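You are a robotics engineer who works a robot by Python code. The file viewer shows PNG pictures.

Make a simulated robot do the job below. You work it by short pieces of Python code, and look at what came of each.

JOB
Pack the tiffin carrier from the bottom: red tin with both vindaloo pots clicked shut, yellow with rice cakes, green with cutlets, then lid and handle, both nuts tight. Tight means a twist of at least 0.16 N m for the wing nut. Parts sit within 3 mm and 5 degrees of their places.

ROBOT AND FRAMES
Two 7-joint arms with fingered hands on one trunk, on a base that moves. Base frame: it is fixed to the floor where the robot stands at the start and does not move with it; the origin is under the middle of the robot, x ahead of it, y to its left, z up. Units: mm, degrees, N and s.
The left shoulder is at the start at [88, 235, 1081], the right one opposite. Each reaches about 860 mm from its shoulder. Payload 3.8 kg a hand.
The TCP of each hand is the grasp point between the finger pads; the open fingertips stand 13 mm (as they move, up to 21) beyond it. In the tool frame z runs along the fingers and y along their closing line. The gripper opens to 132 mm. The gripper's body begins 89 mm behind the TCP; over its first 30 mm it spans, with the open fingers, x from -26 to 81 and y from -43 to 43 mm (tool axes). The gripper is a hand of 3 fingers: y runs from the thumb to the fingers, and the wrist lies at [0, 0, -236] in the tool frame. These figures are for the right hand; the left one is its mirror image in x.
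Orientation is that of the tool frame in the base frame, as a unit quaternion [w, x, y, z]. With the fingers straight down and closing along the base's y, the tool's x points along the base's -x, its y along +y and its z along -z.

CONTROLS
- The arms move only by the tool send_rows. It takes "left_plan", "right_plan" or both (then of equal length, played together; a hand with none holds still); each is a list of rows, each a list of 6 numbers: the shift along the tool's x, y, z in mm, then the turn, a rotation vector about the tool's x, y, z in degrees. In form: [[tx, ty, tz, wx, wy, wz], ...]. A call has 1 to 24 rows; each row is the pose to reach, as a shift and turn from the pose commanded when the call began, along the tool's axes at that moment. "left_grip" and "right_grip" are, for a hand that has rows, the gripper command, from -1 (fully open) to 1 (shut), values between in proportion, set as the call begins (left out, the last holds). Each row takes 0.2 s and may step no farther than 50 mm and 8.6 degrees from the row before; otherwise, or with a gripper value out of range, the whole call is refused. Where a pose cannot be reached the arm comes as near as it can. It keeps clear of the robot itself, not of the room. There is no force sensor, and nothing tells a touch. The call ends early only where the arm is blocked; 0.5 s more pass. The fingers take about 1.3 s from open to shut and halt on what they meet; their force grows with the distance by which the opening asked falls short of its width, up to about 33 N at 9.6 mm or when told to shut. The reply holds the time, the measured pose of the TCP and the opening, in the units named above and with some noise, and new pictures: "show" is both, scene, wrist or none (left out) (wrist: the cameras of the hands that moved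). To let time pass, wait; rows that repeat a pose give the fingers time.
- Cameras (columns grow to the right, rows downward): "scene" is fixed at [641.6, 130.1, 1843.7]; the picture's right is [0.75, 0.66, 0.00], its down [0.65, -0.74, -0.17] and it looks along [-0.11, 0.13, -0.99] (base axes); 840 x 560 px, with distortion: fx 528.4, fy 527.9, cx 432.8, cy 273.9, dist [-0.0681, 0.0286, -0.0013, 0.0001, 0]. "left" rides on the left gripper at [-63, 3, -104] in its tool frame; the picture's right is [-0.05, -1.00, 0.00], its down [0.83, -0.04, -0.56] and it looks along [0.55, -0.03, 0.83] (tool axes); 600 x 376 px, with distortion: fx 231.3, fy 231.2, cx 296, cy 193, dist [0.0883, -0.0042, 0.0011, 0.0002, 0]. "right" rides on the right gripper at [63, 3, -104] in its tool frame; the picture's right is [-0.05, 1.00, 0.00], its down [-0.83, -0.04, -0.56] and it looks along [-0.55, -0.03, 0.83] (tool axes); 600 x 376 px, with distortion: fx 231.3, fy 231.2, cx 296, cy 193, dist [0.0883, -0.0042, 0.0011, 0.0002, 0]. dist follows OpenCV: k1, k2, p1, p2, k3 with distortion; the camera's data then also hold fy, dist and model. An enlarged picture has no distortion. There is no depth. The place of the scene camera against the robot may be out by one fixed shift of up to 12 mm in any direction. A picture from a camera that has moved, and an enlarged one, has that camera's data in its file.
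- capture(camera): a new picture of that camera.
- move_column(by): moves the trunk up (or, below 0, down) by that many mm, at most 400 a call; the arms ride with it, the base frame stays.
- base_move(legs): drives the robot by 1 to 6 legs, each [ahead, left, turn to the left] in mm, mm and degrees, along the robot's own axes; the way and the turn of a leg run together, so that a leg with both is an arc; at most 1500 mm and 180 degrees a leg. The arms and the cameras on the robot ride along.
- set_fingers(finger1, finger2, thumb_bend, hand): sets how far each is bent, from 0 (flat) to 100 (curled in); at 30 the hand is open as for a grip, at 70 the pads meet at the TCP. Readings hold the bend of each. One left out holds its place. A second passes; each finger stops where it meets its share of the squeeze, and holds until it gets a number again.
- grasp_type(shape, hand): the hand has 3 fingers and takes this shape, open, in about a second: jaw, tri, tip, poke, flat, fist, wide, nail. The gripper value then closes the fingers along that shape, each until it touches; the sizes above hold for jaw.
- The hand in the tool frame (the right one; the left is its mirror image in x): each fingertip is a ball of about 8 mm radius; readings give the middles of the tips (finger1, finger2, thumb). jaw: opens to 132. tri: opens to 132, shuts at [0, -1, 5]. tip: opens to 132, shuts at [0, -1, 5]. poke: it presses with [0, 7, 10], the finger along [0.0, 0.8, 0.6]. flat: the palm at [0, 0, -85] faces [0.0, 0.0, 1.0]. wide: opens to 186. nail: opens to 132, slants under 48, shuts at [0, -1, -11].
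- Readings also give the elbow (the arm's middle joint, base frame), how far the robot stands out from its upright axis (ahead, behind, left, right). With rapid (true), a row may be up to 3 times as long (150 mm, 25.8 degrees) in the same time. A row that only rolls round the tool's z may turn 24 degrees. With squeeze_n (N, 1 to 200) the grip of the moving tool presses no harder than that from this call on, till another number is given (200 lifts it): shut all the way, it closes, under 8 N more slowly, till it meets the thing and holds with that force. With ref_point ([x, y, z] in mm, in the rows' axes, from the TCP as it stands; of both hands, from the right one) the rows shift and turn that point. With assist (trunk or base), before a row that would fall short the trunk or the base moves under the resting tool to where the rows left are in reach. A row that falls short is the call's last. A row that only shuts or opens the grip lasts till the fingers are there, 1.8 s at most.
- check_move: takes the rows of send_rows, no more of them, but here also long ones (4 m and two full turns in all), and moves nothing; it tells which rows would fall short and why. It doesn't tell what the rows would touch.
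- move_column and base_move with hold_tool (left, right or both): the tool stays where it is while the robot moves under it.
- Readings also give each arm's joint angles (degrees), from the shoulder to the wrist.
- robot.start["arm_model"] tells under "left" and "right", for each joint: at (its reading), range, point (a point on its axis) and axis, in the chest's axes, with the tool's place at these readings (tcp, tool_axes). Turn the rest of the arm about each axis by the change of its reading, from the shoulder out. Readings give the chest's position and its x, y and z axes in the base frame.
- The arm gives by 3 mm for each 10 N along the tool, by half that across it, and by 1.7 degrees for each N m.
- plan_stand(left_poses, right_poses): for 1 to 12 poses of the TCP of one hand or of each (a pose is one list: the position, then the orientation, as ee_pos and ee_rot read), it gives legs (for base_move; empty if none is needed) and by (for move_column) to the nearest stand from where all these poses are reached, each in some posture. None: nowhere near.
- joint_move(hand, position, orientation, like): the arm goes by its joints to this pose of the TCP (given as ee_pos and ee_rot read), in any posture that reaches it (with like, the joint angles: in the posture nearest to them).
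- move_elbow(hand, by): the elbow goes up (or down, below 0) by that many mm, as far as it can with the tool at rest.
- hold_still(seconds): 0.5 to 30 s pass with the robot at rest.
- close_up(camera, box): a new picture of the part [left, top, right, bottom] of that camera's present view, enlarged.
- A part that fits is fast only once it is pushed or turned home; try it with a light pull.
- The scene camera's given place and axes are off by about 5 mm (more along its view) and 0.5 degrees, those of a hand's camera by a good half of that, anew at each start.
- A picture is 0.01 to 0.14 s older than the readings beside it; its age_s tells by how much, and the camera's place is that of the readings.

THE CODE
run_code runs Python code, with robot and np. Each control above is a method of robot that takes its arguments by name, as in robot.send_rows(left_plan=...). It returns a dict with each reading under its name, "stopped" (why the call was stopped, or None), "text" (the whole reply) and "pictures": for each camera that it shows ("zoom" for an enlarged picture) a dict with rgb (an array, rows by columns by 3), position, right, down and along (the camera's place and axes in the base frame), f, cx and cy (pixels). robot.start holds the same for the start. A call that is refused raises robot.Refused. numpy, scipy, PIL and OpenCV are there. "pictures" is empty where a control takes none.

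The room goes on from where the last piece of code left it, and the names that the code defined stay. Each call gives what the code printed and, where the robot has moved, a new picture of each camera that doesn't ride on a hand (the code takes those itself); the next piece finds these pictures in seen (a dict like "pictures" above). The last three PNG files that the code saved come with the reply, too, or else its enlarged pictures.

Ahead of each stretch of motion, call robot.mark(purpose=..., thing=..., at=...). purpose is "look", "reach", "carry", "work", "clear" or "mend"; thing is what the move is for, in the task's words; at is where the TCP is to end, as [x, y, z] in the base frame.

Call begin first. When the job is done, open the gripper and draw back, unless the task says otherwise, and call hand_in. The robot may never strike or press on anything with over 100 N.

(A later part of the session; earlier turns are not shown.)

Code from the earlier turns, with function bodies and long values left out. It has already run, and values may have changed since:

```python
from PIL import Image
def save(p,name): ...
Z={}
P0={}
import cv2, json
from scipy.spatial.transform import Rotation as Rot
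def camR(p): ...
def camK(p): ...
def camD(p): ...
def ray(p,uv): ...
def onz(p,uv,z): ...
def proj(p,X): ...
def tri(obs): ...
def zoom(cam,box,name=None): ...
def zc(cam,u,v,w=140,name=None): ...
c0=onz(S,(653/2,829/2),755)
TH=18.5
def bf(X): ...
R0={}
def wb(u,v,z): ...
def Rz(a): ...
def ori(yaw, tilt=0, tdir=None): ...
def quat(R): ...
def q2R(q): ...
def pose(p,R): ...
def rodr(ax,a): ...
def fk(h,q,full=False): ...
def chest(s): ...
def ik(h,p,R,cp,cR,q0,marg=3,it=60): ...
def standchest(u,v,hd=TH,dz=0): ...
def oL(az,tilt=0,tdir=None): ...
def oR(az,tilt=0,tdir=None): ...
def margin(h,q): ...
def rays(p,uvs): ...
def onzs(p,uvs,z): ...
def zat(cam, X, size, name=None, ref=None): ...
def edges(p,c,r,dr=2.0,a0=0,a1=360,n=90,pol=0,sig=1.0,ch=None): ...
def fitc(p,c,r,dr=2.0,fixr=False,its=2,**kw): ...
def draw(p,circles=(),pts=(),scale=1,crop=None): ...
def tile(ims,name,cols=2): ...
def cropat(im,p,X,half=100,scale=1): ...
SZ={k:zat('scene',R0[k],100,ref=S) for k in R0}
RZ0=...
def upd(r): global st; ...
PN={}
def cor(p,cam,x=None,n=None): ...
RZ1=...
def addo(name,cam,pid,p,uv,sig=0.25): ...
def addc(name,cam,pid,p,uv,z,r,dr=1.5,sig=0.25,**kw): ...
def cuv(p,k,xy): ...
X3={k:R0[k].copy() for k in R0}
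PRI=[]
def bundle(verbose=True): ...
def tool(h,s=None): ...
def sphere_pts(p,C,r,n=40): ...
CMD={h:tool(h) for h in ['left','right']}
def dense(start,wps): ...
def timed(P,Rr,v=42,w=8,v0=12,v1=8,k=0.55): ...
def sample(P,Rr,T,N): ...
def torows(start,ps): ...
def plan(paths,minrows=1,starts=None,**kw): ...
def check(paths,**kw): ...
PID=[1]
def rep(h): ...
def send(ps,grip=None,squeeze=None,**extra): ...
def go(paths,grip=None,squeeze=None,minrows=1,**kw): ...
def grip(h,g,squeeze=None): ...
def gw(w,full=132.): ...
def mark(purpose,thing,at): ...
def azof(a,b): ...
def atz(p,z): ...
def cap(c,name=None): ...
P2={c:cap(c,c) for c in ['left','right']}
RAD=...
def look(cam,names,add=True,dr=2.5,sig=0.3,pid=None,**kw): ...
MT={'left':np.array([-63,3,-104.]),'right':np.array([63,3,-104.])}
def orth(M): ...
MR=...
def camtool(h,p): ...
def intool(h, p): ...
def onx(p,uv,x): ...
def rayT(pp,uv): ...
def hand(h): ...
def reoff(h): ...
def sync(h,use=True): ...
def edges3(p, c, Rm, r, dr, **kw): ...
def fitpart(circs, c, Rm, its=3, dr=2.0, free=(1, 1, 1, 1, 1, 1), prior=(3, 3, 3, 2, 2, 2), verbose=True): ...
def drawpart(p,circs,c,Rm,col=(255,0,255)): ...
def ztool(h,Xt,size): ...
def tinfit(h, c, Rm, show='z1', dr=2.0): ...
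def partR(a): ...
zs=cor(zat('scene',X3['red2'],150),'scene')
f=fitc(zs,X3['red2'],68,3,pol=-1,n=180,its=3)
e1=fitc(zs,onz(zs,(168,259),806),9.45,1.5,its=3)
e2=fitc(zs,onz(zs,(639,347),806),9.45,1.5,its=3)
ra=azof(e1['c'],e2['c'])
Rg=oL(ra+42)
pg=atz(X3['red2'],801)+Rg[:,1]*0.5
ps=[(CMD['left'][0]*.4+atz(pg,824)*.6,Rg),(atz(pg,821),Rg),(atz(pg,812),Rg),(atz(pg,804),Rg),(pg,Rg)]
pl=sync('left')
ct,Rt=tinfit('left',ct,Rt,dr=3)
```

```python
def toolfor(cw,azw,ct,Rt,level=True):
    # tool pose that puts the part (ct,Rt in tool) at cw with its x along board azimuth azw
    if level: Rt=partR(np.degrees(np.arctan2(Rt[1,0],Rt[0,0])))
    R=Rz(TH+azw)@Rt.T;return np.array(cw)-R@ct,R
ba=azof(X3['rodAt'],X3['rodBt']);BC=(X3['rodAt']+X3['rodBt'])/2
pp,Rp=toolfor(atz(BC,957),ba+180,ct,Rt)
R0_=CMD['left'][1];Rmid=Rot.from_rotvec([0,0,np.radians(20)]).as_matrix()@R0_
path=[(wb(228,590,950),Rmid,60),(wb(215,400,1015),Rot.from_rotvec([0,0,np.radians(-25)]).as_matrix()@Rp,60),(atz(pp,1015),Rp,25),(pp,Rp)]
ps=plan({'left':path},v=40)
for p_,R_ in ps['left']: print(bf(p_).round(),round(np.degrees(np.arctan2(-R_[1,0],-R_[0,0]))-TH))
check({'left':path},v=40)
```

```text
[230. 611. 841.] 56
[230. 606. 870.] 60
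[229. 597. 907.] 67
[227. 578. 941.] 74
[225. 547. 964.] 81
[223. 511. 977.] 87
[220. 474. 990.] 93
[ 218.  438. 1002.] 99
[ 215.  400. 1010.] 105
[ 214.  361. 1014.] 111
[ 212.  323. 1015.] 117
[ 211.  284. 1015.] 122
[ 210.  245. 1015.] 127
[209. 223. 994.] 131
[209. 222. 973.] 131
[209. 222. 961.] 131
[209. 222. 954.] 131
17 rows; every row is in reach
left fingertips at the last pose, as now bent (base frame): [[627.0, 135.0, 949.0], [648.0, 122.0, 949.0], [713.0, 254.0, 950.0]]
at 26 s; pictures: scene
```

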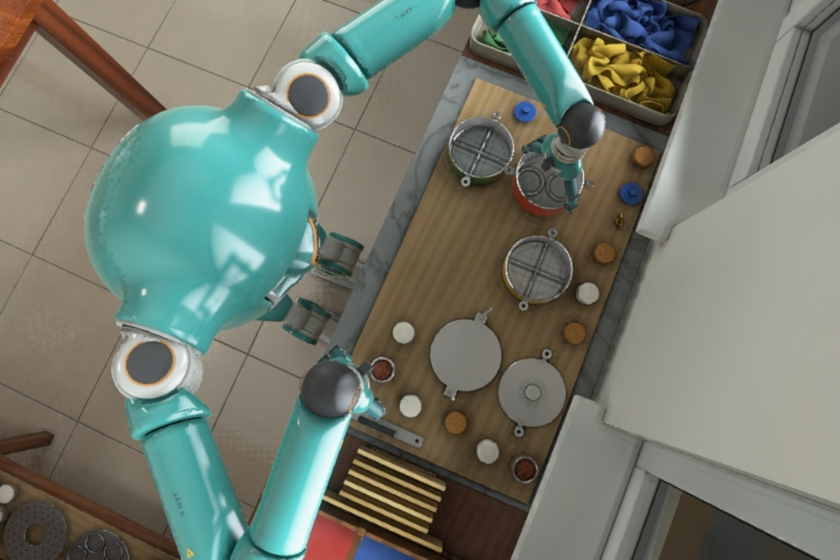

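```python
def timed(P,Rr,v=42,w=8,v0=6,v1=5,a=14,ad=7,ac=9):
    d=np.diff(P,axis=0);dp=np.linalg.norm(d,axis=1);dr=np.degrees((Rr[:-1].inv()*Rr[1:]).magnitude())
    ds=np.maximum(dp,dr*v/w)+1e-9;vv=np.full(len(ds),float(v))
    ok=np.where(dp>1e-4)[0]
    for i,j in zip(ok[:-1],ok[1:]):
        ang=np.arccos(np.clip(d[i]@d[j]/dp[i]/dp[j],-1,1));kap=ang/((dp[i]+dp[j])/2)
        if kap>1e-6: vv[j]=min(vv[j],max(4,np.sqrt(ac/kap))*ds[j]/dp[j])
    vv[0]=min(vv[0],v0);vv[-1]=min(vv[-1],v1)
    for i in range(1,len(vv)): vv[i]=min(vv[i],np.sqrt(vv[i-1]**2+2*a*ds[i]))
    for i in range(len(vv)-2,-1,-1): vv[i]=min(vv[i],np.sqrt(vv[i+1]**2+2*ad*ds[i]))
    return np.r_[0,np.cumsum(ds/vv)]
ps=plan({'left':path},v=42)
print([bf(p_).round().tolist() for p_,R_ in ps['left']])
mark('carry','red tin',pp)
send(ps);hand('left');pl=sync('left')
ct,Rt=tinfit('left',ct,Rt,dr=2)
Image.fromarray(pl['rgb']).resize((1200,752),Image.LANCZOS).save('left.png')
zsb=zat('scene',atz(BC,945),150,'z2')
```

```text
[[230.0, 612.0, 839.0], [230.0, 607.0, 863.0], [229.0, 600.0, 897.0], [228.0, 589.0, 925.0], [227.0, 572.0, 947.0], [225.0, 548.0, 963.0], [223.0, 515.0, 976.0], [220.0, 477.0, 989.0], [218.0, 438.0, 1001.0], [215.0, 398.0, 1010.0], [214.0, 358.0, 1015.0], [212.0, 319.0, 1015.0], [211.0, 286.0, 1015.0], [210.0, 259.0, 1015.0], [209.0, 240.0, 1014.0], [209.0, 228.0, 1008.0], [209.0, 223.0, 995.0], [209.0, 222.0, 976.0], [209.0, 222.0, 962.0], [209.0, 222.0, 954.0]]
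left at [208.3 223.3 954.6] err [-0.68  0.66  0.71] [-0.2  -0.3  -0.13] w 125.6 q [126.6, 39.1, -74.5, 87.8, -76.9, 94.3, 120.0]
left clock 30.0 w 125.6 bend [32.0, 31.0, 32.0] [[-11.6, 72.9, 4.1], [11.9, 73.0, 3.6], [0.2, -73.8, 2.3]]
left cam [ 1.28 -1.21  1.38] read [-0.68  0.66  0.71] rot [-0.14 -0.27 -0.07]
  fit [(60, 53, 0.06), (59, 52, 0.06), (36, 35, 0.04), (32, 29, -0.13), (120, 108, 0.01)]
  in tool [ 1.73 -1.22 -3.12] up [0.0088, -0.0145, -0.9999] ear az 40.98
at 30 s; pictures: scene, z1.png, left.png, z2.png
```

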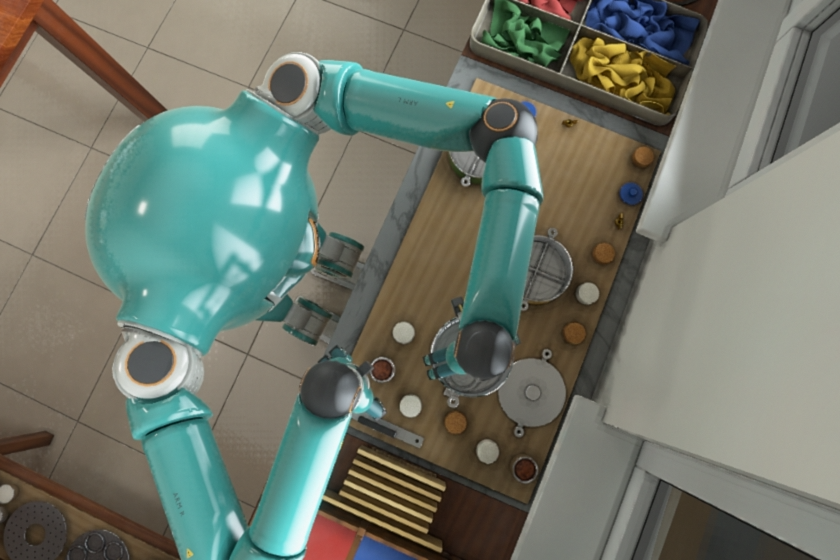

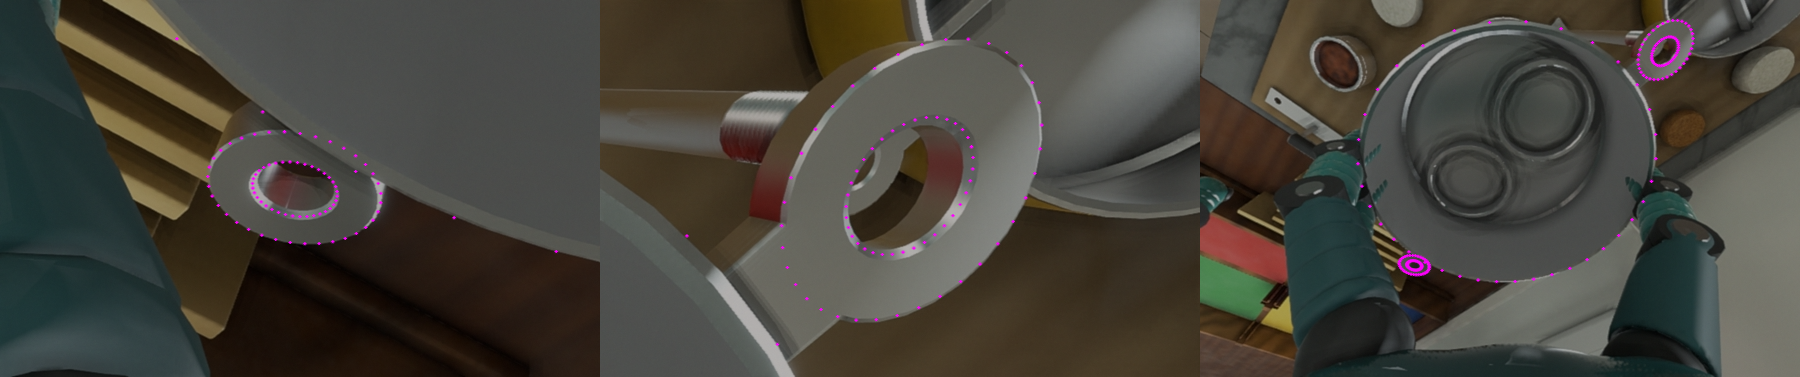

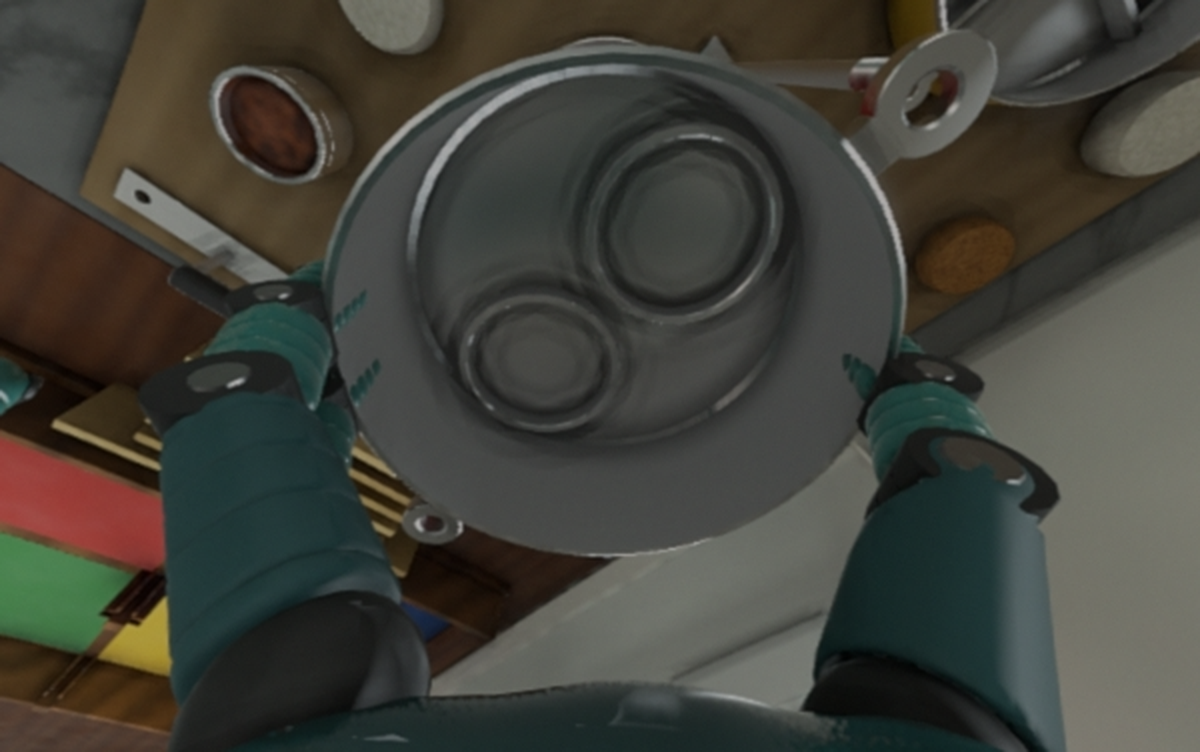

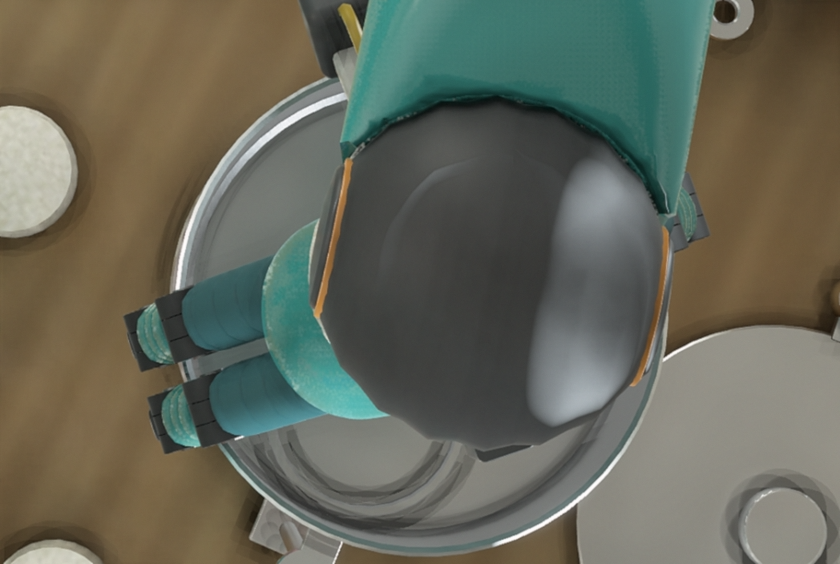

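```python
def onvert(p,uv,xy):
    o,d=ray(p,uv);t=((np.array(xy[:2])-o[:2])@d[:2])/(d[:2]@d[:2]);X=o+t*d;return X[2],np.linalg.norm(X[:2]-xy[:2])
za=cor(zat('scene',X3['rodAt'],60),'scene')
im=cv2.resize(cropat(draw(za,[(X3['rodAt'],3)]),za,X3['rodAt'],70),None,fx=4,fy=4,interpolation=cv2.INTER_CUBIC)
ims=[im]
for k in ['rodAt','rodBt']:
    p=cor(RZ1[k],'right',n=PN['r1']);im=draw(p,[(atz(X3[k],zz),3) for zz in (938.4,923)],scale=4)
    ims.append(cropat(im,p,atz(X3[k],930),280,4))
tile(ims,'z1',3)
eA=fitc(za,atz(X3['rodAt'],957),9.45,2.5,its=3);print(eA['c'],eA['r'],eA['n'],eA['c']-X3['rodAt'])
zr=cor(zsb,'scene');fr=fitc(zr,atz(BC,963),68,2.5,its=3,pol=-1,n=240);print(fr['c'],fr['r'],fr['n'],fr['c']-BC)
def wpic(h,p,T=None):
    # hand picture placed by the commanded pose
    T=T or CMD[h];q=dict(p.get('raw',p));q.pop('raw',None);q['position']=T[0]+T[1]@MT[h];q['right'],q['down'],q['along']=(T[1]@MR[h]).T;return cor(q,h)
zb=wpic('left',zat('left',atz(X3['rodBt'],925),30,ref=wpic('left',pl)))
tile([draw(zb,[(atz(X3['rodBt'],zz),3) for zz in (938.4,923,880)],scale=2)],'z2',1)
for s in (1,-1): print(CMD['left'][0]+CMD['left'][1]@(ct+Rt@[82*s,0,0])-X3['rodAt' if s>0 else 'rodBt'])
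```

```text
[702.22 114.17 957.  ] 9.49590975966204 30 [-0.35  2.14 18.64]
[678.39 189.46 963.  ] 67.84234888452619 85 [ 1.35 -0.53 24.64]
[ 0.22 -0.06 19.08]
[ 0.13 -0.15 18.45]
at 30 s; pictures: z1.png, z2.png
```

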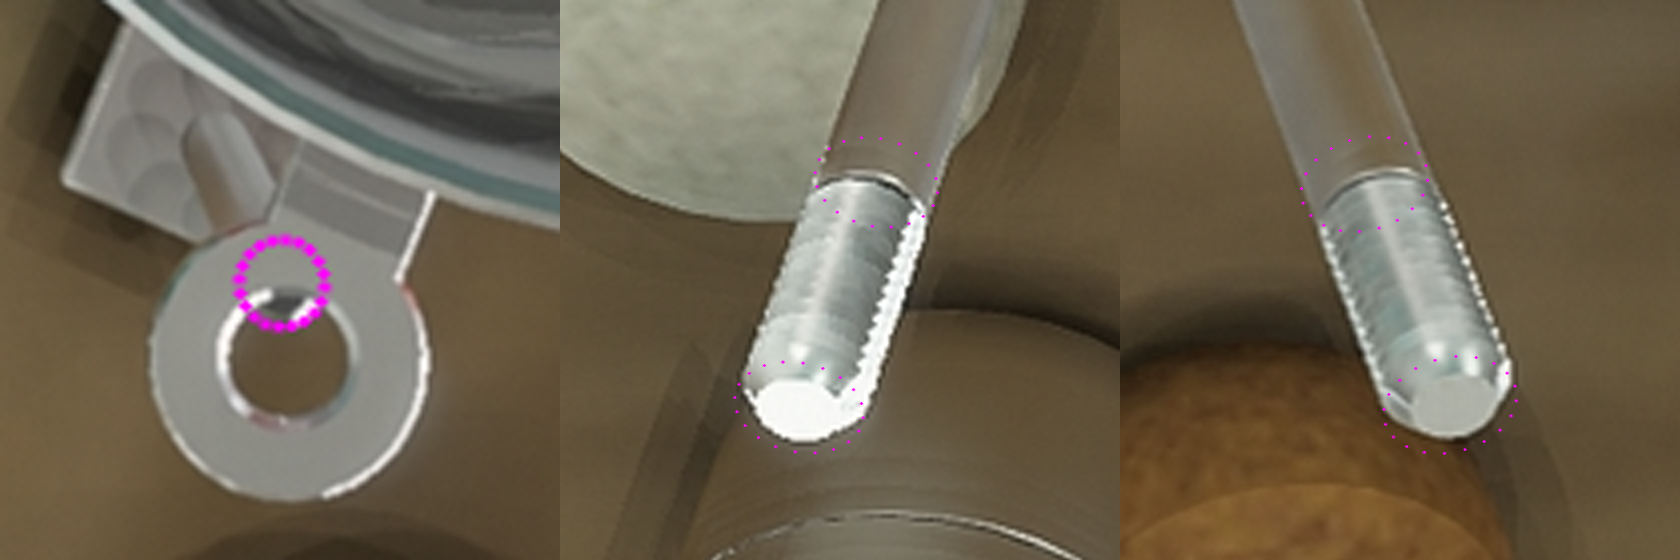

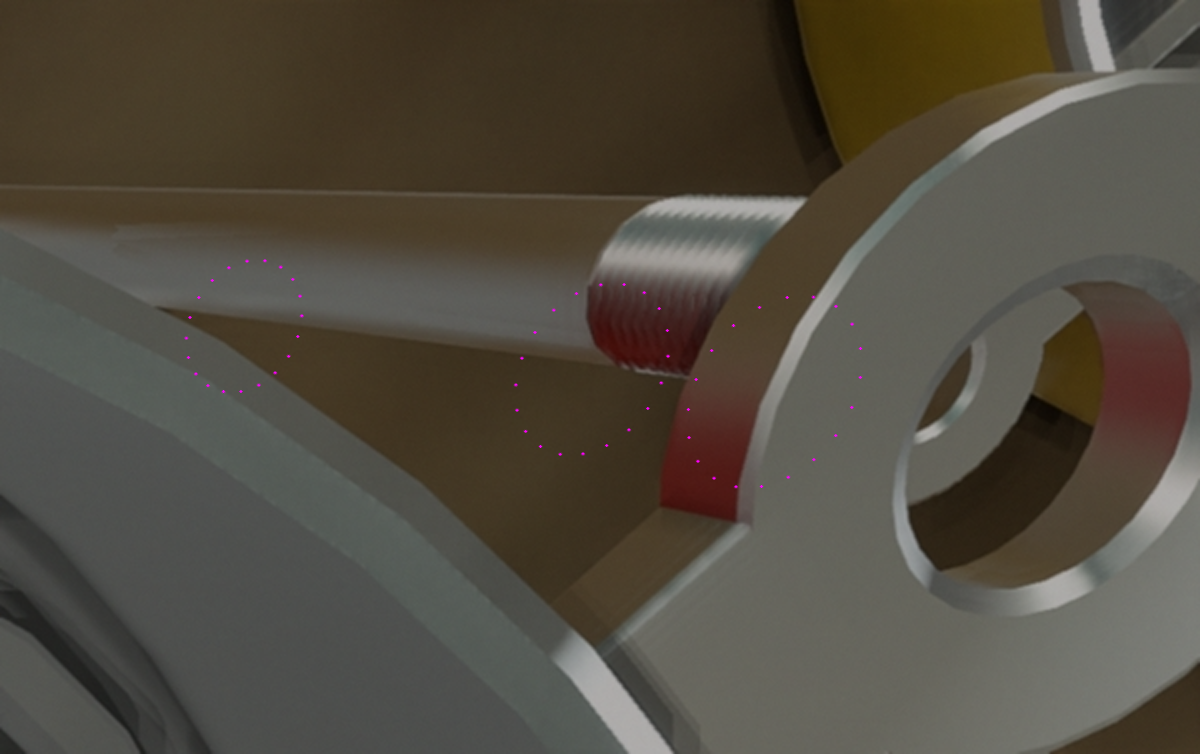

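```python
uv0=proj(za,X3['rodAt'])[0].astype(int)-70+(np.array([288,357])+.5)/4-.5
eA=fitc(za,onz(za,uv0,957.5),9.45,1.2,its=3);eAh=fitc(za,eA['c'],4.0,0.9,its=2,pol=1);print(eA['c'],eA['r'],eA['n'],eAh['c'],eAh['r'],'offA',eA['c']-X3['rodAt'])
rb=fitc(zb,onz(zb,(668/2,282/2),925.7),3.05,0.5,its=1,fixr=True,a0=150,a1=330,n=40);print(rb['c'],rb['n'])
print(onz(zb,(665/2,283/2),925.7),onz(zb,(665/2,283/2),927.7))
RB=onz(zb,(665/2,283/2),925.7)
tile([draw(zb,[(atz(RB,zz),3.05) for zz in (938.4,925.7,880,850)],scale=2)],'z2',1)
eB=CMD['left'][0]+CMD['left'][1]@(ct+Rt@[-82,0,0]);print('offB',eB-RB)
# camera pose from fixed features
def resect(h,names,T=None,dr=3.0,show='z1'):
    T=T or CMD[h];p0=wpic(h,cap(h),T);ims=[];obs=[]
    for k in names:
        r,pol=RAD[k];z=wpic(h,zat(h,X3[k],max(40,2.8*r),ref=p0),T)
        kk=dict(pol=pol)
        if k.startswith('blue'): kk['ch']=[-1,0,1]
        f=fitc(z,X3[k],r,dr,its=3,**kk);print(k,'d',(f['c']-X3[k])[:2],'r',round(f['r'],2),f['n']);ims.append(cropat(draw(z,[(f['c'],f['r'])]),z,f['c'],150));obs.append((k,z,f))
    if show: tile(ims,show,5)
    return obs
ob=resect('left',['pot1','h1'],dr=4.5)
```

```text
[705.12 108.98 957.5 ] 9.513133768650833 84 [704.89 109.14 957.5 ] 4.087034086279531 offA [ 2.55 -3.05 19.14]
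[649.23 270.21 925.7 ] 40
[649.2  270.12 925.7 ] [648.73 269.33 927.7 ]
offB [ 2.43 -2.34 31.11]
pot1 d [-2.2   3.63] r 24.28 79
h1 d [-2.12  4.53] r 3.86 90
at 30 s; pictures: z2.png, z1.png
```

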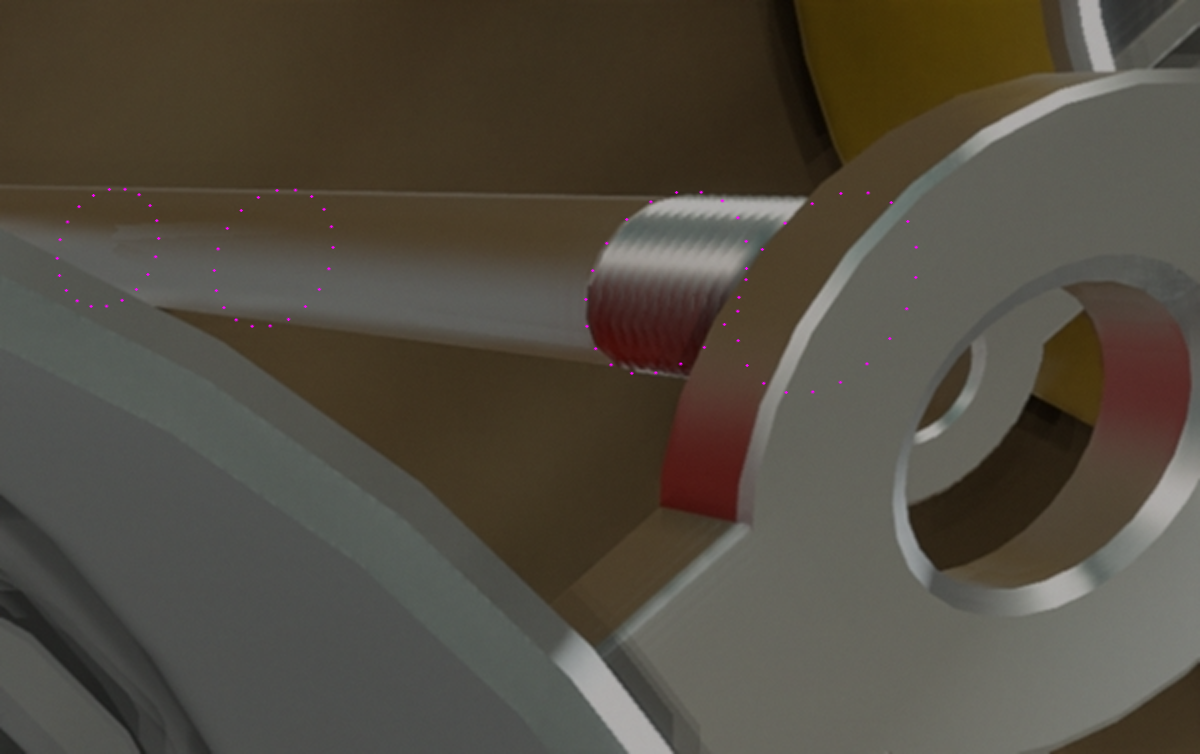

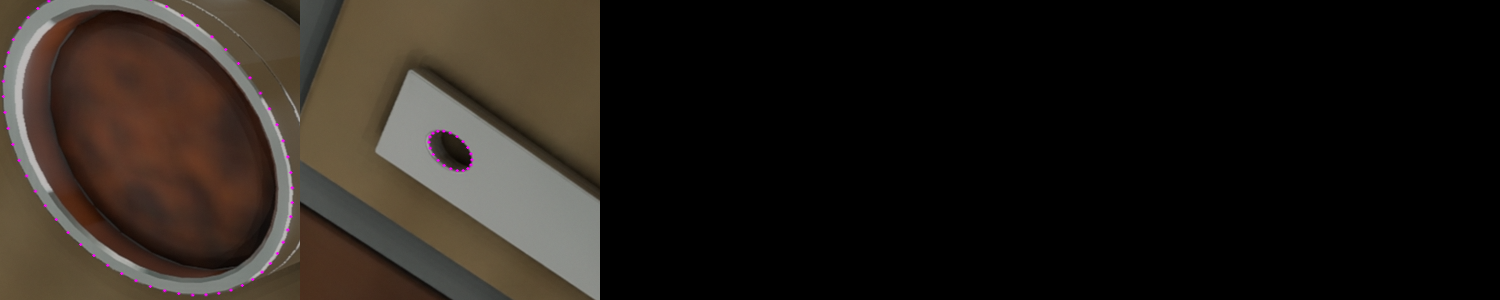

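```python
pidL='l%d'%PID[0]
for k,z,f in ob: addo(k,'left',pidL,z,proj(z,f['c'])[0],0.3)
X3['rodBth']=atz(X3['rodBt'],925.7);addo('rodBth','left',pidL,zb,(665/2,283/2),0.3)
PRI.append(lambda X:list((X['rodBth']-X['rodBt']-[0,0,-12.7])/[.15,.15,.5]))
X3['earA1']=eA['c'].copy()
p0,Rc_=CMD['left'];p1=p0+[-2.45,2.8,0]
mark('carry','red tin',p1-[0,0,140])
send({'left':[(p1-[0,0,3],Rc_),(p1-[0,0,8],Rc_),(p1-[0,0,12],Rc_),(p1-[0,0,16],Rc_),(p1-[0,0,20],Rc_),(p1-[0,0,24],Rc_),(p1-[0,0,28],Rc_)]});hand('left');pl=sync('left',False)
ct2,Rt2=tinfit('left',ct,Rt,dr=2)
za=cor(zat('scene',X3['rodAt'],60),'scene')
tile([cv2.resize(cropat(za['rgb'],za,X3['rodAt'],70),None,fx=4,fy=4,interpolation=cv2.INTER_CUBIC)],'z2',1)
```

```text
left at [207.5 227.4 925.7] err [-0.36  1.49 -0.31] [-0.17 -0.23 -0.12] w 125.6 q [123.8, 39.7, -75.7, 90.5, -79.1, 91.7, 121.0]
left clock 31.9 w 125.6 bend [32.0, 31.0, 32.0] [[-11.6, 72.9, 4.1], [11.9, 73.0, 3.6], [0.2, -73.8, 2.3]]
left cam [1.15 0.84 0.49] read [-0.36  1.49 -0.31] rot [-0.15 -0.19 -0.06]
  fit [(56, 46, 0.07), (60, 58, 0.02), (34, 31, -0.04), (32, 30, -0.15), (123, 108, 0.03)]
  in tool [ 1.76 -1.1  -3.11] up [0.0034, -0.0055, -1.0] ear az 40.99
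at 32 s; pictures: scene, z1.png, z2.png
```

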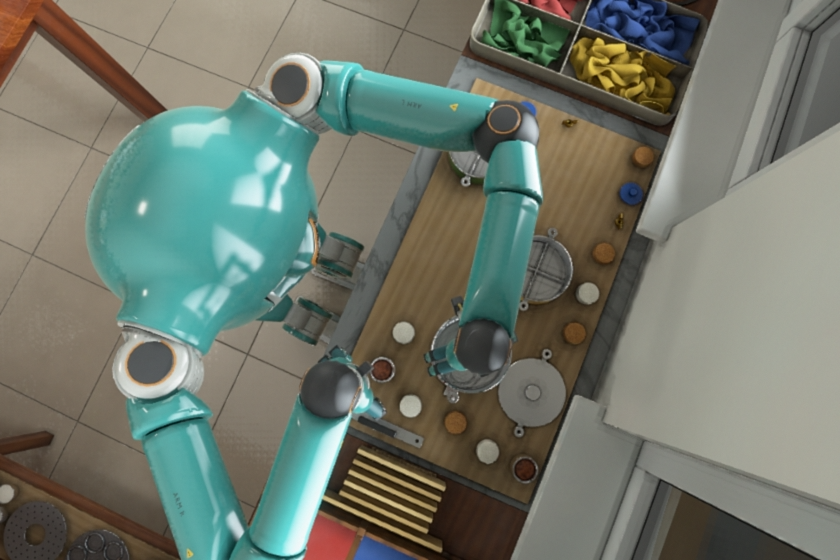

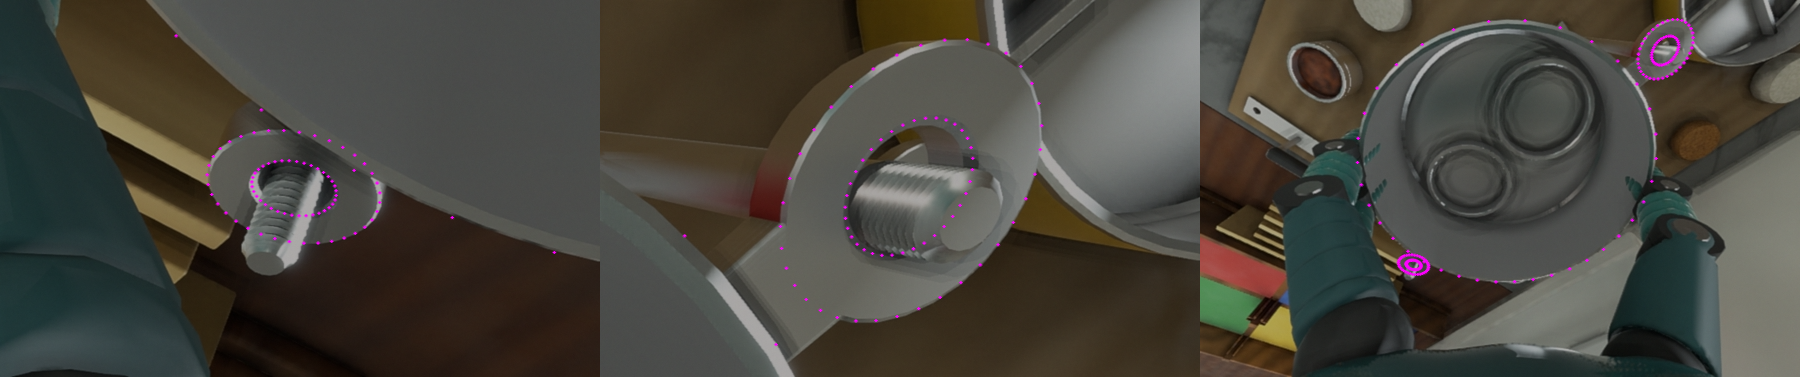

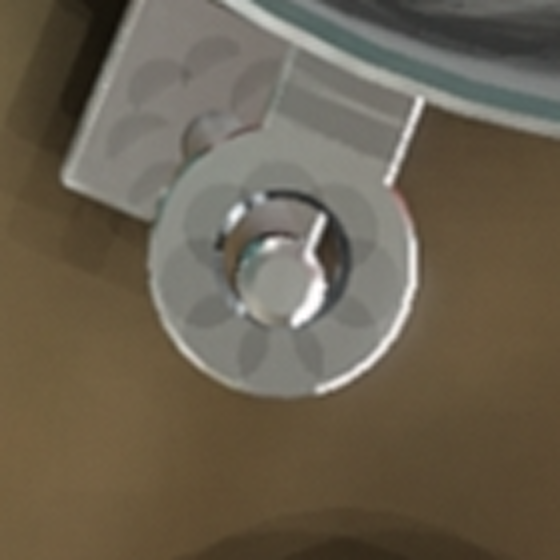

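```python
zc1=cor(zat('scene',c0,50),'scene');ims=[]
for p,X in ((cor(SZ['h1'],'scene'),c0),(cor(RZ1['h1'],'right',n=PN['r1']),c0),(cor(Z['r1'],'right',n=PN['r0']),c0)):
    Xc=np.array([545.2,-85.3,754.5]);print(proj(p,Xc))
    ims.append(cropat(draw(p,pts=[Xc],scale=5),p,Xc,200,5))
tile(ims,'z1',3)
```

```text
[[331.11 321.23]]
[[153.08  77.37]]
[[47.27 88.86]]
at 32 s; pictures: z1.png
```

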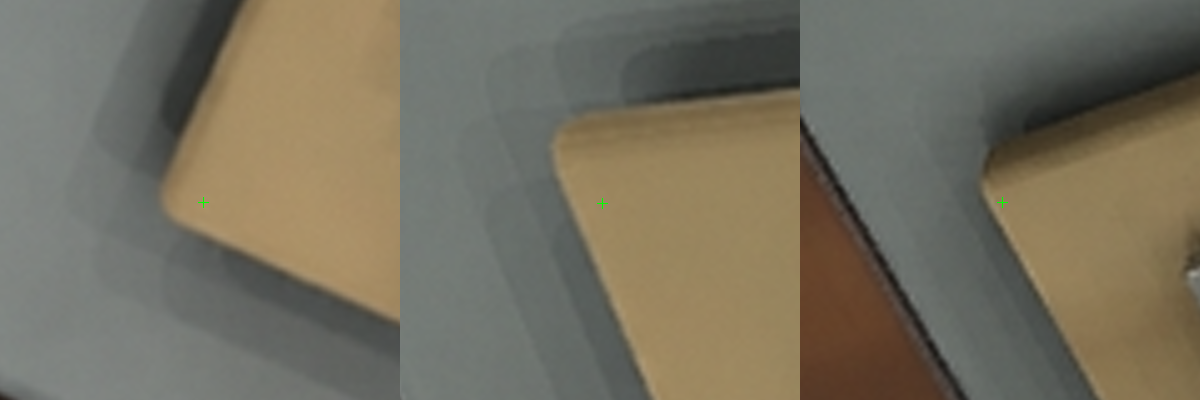

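```python
ims=[]
for k,zs_,r,sc in [('pot1',(790.3,754.7),24.5,2),('lidE1',(770.4,754.7),9.45,4),('h1',(758.7,754.7),3.9,4)]:
    p=cor(RZ0[k],'right',n=PN['r0']);ims.append(cropat(draw(p,[(atz(X3[k],zz),r) for zz in zs_],scale=sc),p,atz(X3[k],np.mean(zs_)),280,sc))
p=cor(RZ0['rice1'],'right',n=PN['r0']);ps_=cor(SZ['rice1'],'scene')
fs=fitc(ps_,atz(R0['rice1']+[-2,3,0],779),22,2.5,its=3,pol=-1);print(fs['c'],fs['r'])
ims.append(cropat(draw(p,[(atz(fs['c'],779),20.5),(atz(fs['c'],754.7),22)],scale=2),p,atz(fs['c'],767),280,2))
p=cor(RZ0['base'],'right',n=PN['r0']);ims.append(cropat(draw(p,[(X3['base'],72.2),(atz(X3['base'],754.7),72.2)],scale=3),p,X3['base']+[-66,-20,0],280,3))
p=ob[1][1];f=ob[1][2];ims.append(cropat(draw(p,[(f['c'],3.9),(atz(f['c'],754.7),3.9)],scale=5),p,f['c'],280,5))
tile(ims,'z1',3)
```

```text
[554.36 140.39 779.  ] 22.126675351371436
at 32 s; pictures: z1.png
```

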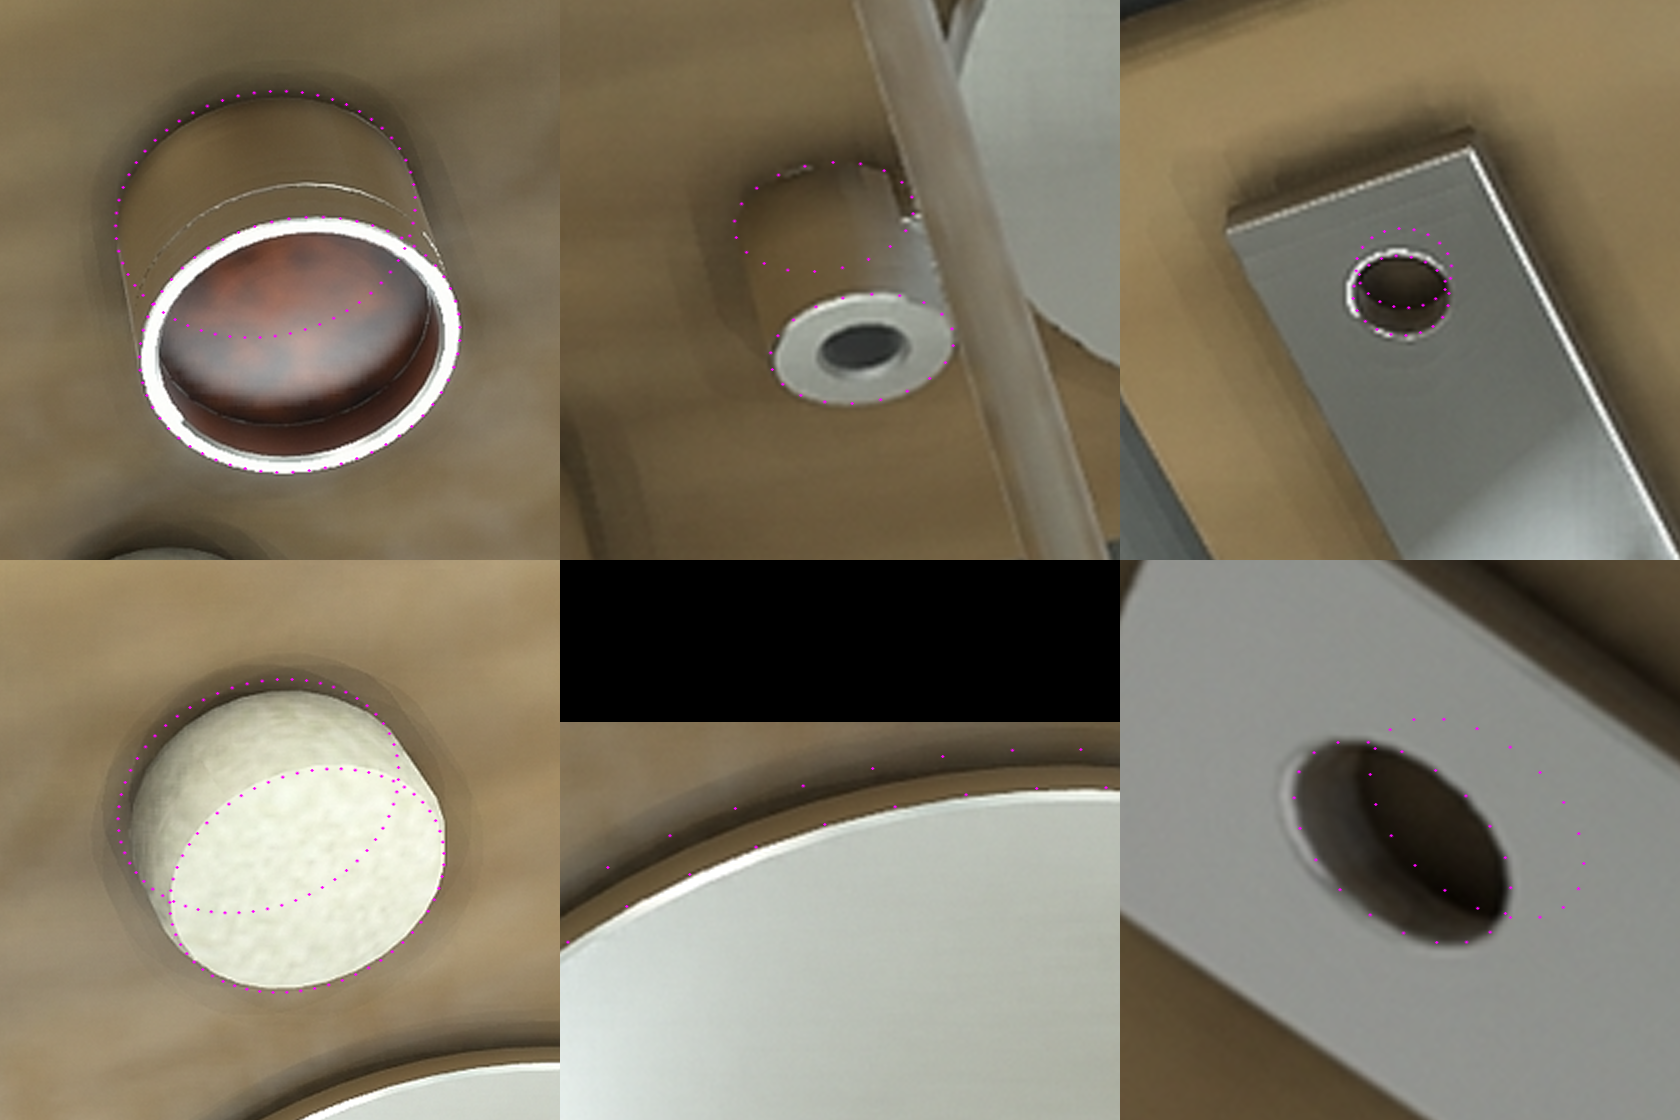

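```python
ZB=755.2
p0,Rc_=CMD['left'];p1=atz(p0+[0.3,-0.6,0],808.3)
mark('carry','red tin',p1)
go({'left':[(p1,Rc_)]},v=22,v1=3,ad=4);hand('left');pl=sync('left',False)
ct2,Rt2=tinfit('left',ct,Rt,dr=2)
za=cor(zat('scene',atz(X3['rodAt'],812),60),'scene');eA=fitc(za,atz(X3['rodAt'],812.4),9.45,1.5,its=3,pol=-1);print(eA['c']-X3['rodAt'],eA['n'])
Image.fromarray(pl['rgb']).resize((1200,752),Image.LANCZOS).save('left.png')
zr_=zat('right',atz(BC,790),200,'z2')
```

```text
left at [206.4 224.9 810.3] err [-0.86 -0.61  2.  ] [ 0.13 -0.44 -0.  ] w 125.7 q [113.8, 36.5, -82.3, 91.8, -89.1, 81.7, 122.5]
left clock 33.9 w 125.7 bend [32.0, 31.0, 32.0] [[-11.6, 72.9, 4.1], [11.9, 73.0, 3.6], [0.2, -73.8, 2.3]]
left cam [ 0.26 -0.46  4.96] read [-0.86 -0.61  2.  ] rot [ 0.07 -0.41 -0.03]
  fit [(52, 52, 0.1), (51, 50, 0.01), (27, 26, -0.04), (31, 29, -0.14), (124, 108, -0.01)]
  in tool [ 1.78 -1.3  -3.04] up [0.0099, -0.0123, -0.9999] ear az 41.01
[  -0.46   -1.07 -125.96] 52
at 34 s; pictures: scene, z1.png, left.png, z2.png
```

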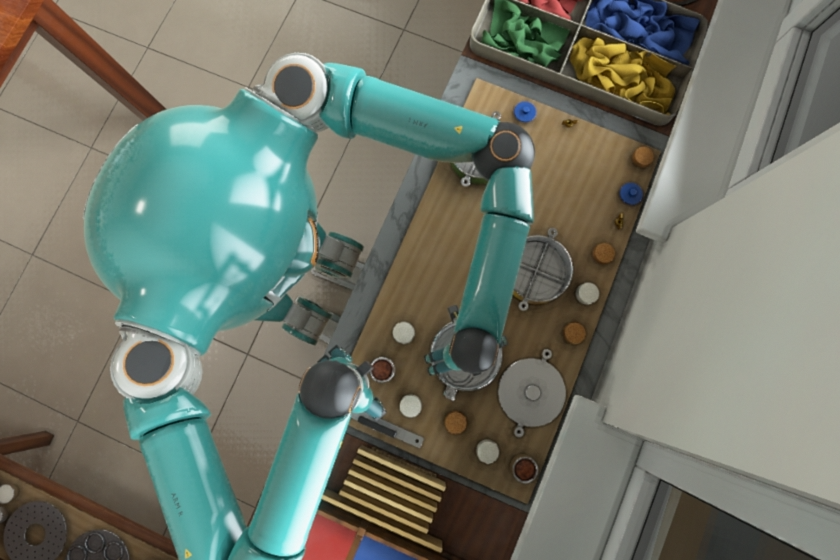

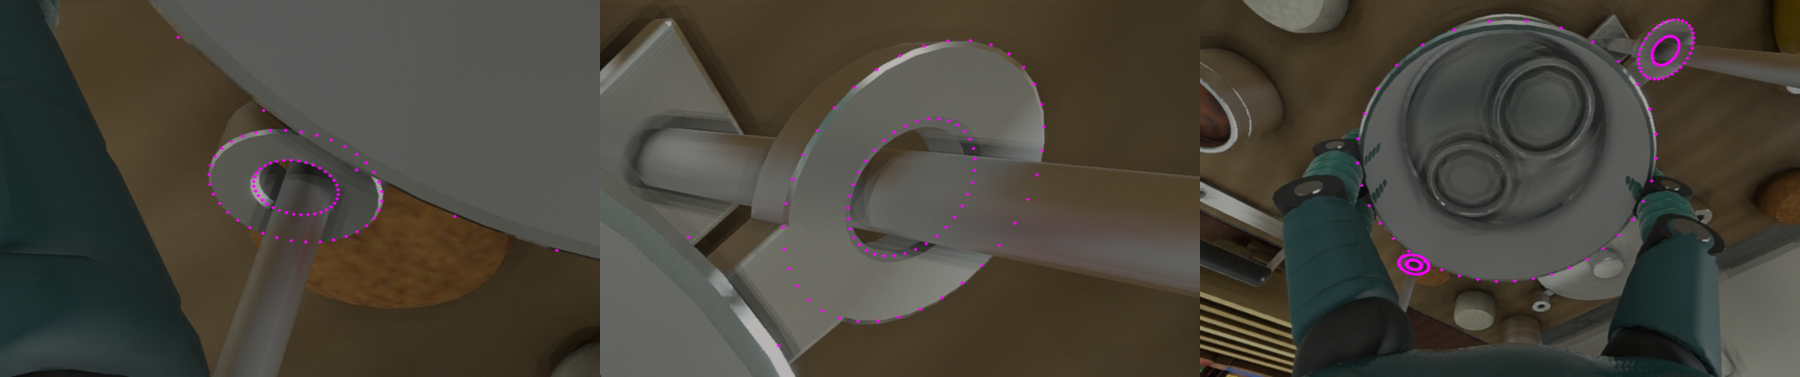

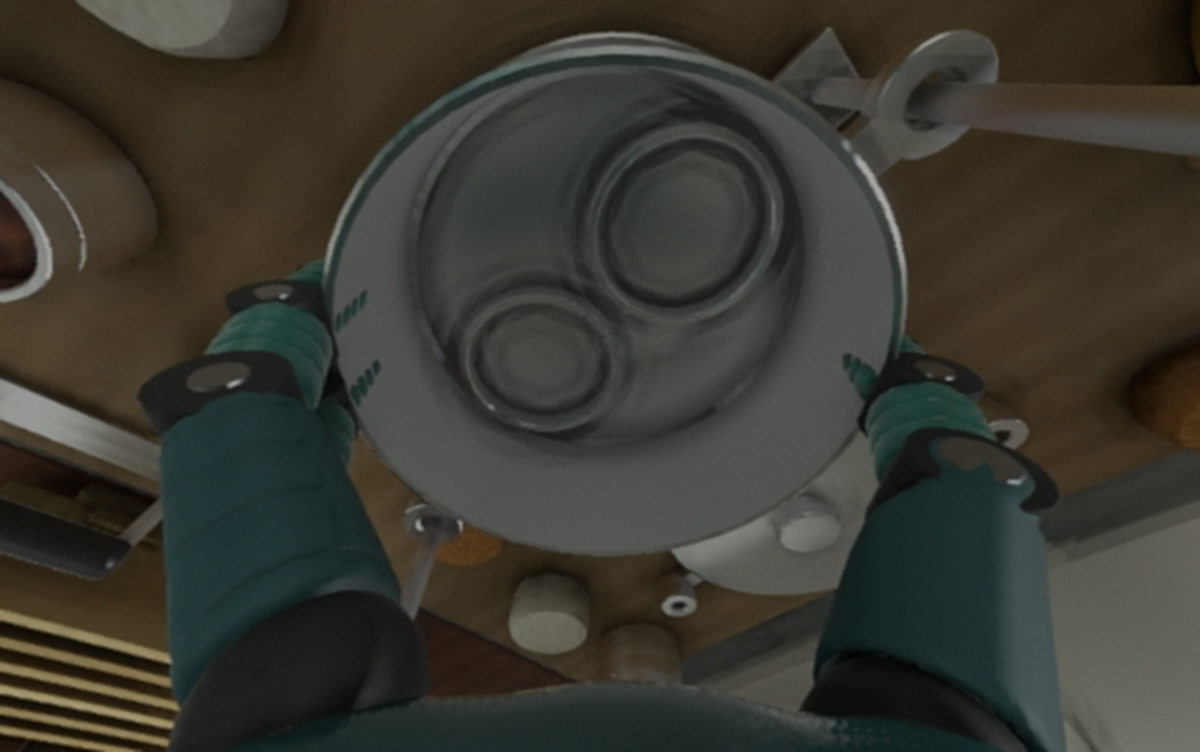

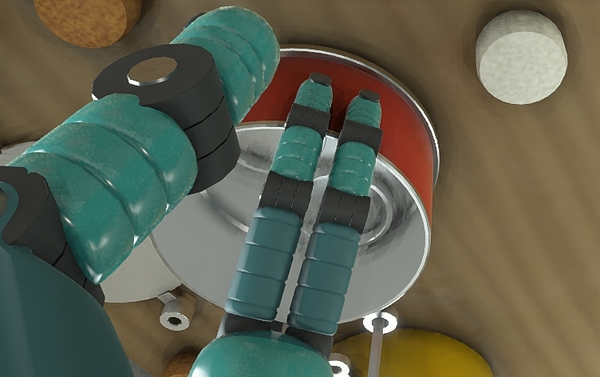

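```python
def rfix(p):  # right camera at its unchanged r2 pose
    q=dict(p);q.update({k:P2['right'][k] for k in ('position','right','down','along')});return cor(q,'right',n=PN['r2'])
zr2=rfix(zr_)
for zz in (816,818.4,821):
    f=fitc(zr2,atz(BC,zz),68,3,its=3,n=200,a0=60,a1=230);print(zz,f['c']-BC,f['r'],f['n'],f['rms'])
zq=rfix(zat('right',atz(X3['rodBt'],812),40))
for zz in (810,812.4,815):
    f=fitc(zq,atz(X3['rodBt'],zz),9.45,3,its=3,pol=-1);print(zz,f['c']-X3['rodBt'],f['r'],f['n'],f['rms'])
zq2=rfix(zat('right',atz(BC,762)+[-60,-30,0],50))
tile([draw(zq,[(atz(X3['rodBt'],812.4),9.45)]),draw(zq2,[(X3['base'],72.2),(atz(BC,765),68)])],'z1',2)
```

```text
816 [   2.53    1.29 -122.36] 69.84657033790744 92 0.17522546199425074
818.4 [   1.25   -1.   -119.96] 69.11013137614361 93 0.1754764399688473
821 [   3.82   -1.62 -117.36] 70.25368865154509 78 0.1495578094600864
810 [   0.65    3.36 -128.36] 9.400597896005923 66 0.15725290551583124
812.4 [  -0.3     0.3  -125.96] 9.321166263095945 69 0.17428141902493846
815 [  -1.33   -3.   -123.36] 9.218827981312774 70 0.17758341564112262
at 34 s; pictures: z1.png
```

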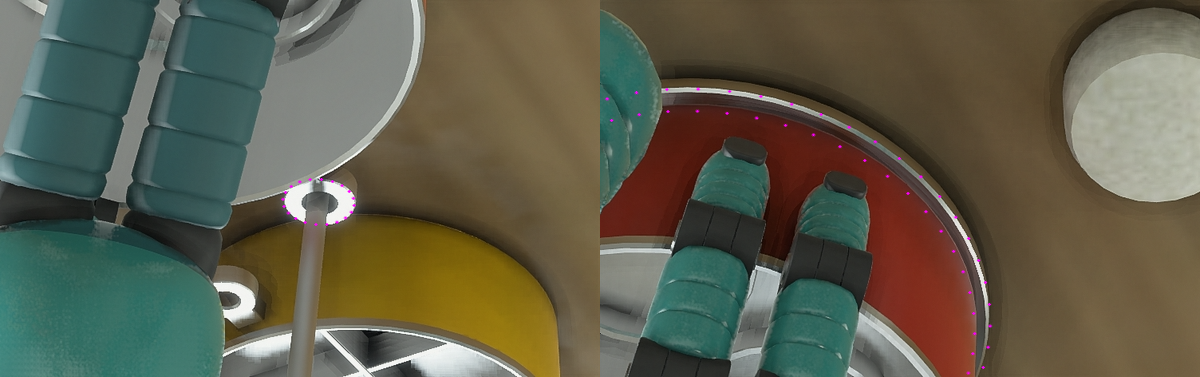

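```python
def hull_overlay(p,T,boxes):
    im=np.ascontiguousarray(p['rgb']).copy()
    for lo,hi in boxes:
        C=np.array([[x,y,z] for x in (lo[0],hi[0]) for y in (lo[1],hi[1]) for z in (lo[2],hi[2])],float)
        uv=proj(p,T[0]+C@T[1].T)
        for i in range(8):
            for b in (1,2,4):
                if not i&b: cv2.line(im,tuple(uv[i].round().astype(int)),tuple(uv[i|b].round().astype(int)),(255,0,255),1,cv2.LINE_AA)
    return im
TL2=camtool('left',P2['left']);TR0=camtool('right',P0['right']);TR2=camtool('right',P2['right']);TL0=camtool('left',P0['left'])
def rT(p,T,uv,mir=1):
    o,d=ray(cor(p,'scene'),uv);o=T[1].T@(o-T[0]);d=T[1].T@d;m=np.array([mir,1,1]);return o*m,d*m
# outer corners of the dark box on the side away from the camera, right-hand tool frame
for n,o_d in [('R0 outer-low',rT(Z['h1'],TR0,(395,425))),('R0 outer-top',rT(Z['h1'],TR0,(348,420)))]:
    o,d=o_d;print(n,[(o+d*(zz-o[2])/d[2]).round().tolist() for zz in (-110,-130,-150,-170)])
zq=zoom('right',[250,256,440,376],'z2')
tile([hull_overlay(cor(Z['h1'],'scene'),TR0,[((-50,-10,-160),(-30,10,-125))]),hull_overlay(cor(Z['h2'],'scene'),TL0,[((-81,-12,-122),(-57,14,-95)),((-28,-43,-138),(28,43,-89))])],'z1',2)
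```

```text
R0 outer-low [[-48.0, 1.0, -110.0], [-55.0, 5.0, -130.0], [-61.0, 9.0, -150.0], [-67.0, 13.0, -170.0]]
R0 outer-top [[-40.0, -6.0, -110.0], [-46.0, -1.0, -130.0], [-53.0, 3.0, -150.0], [-59.0, 7.0, -170.0]]
at 34 s; pictures: z2.png, z1.png
```

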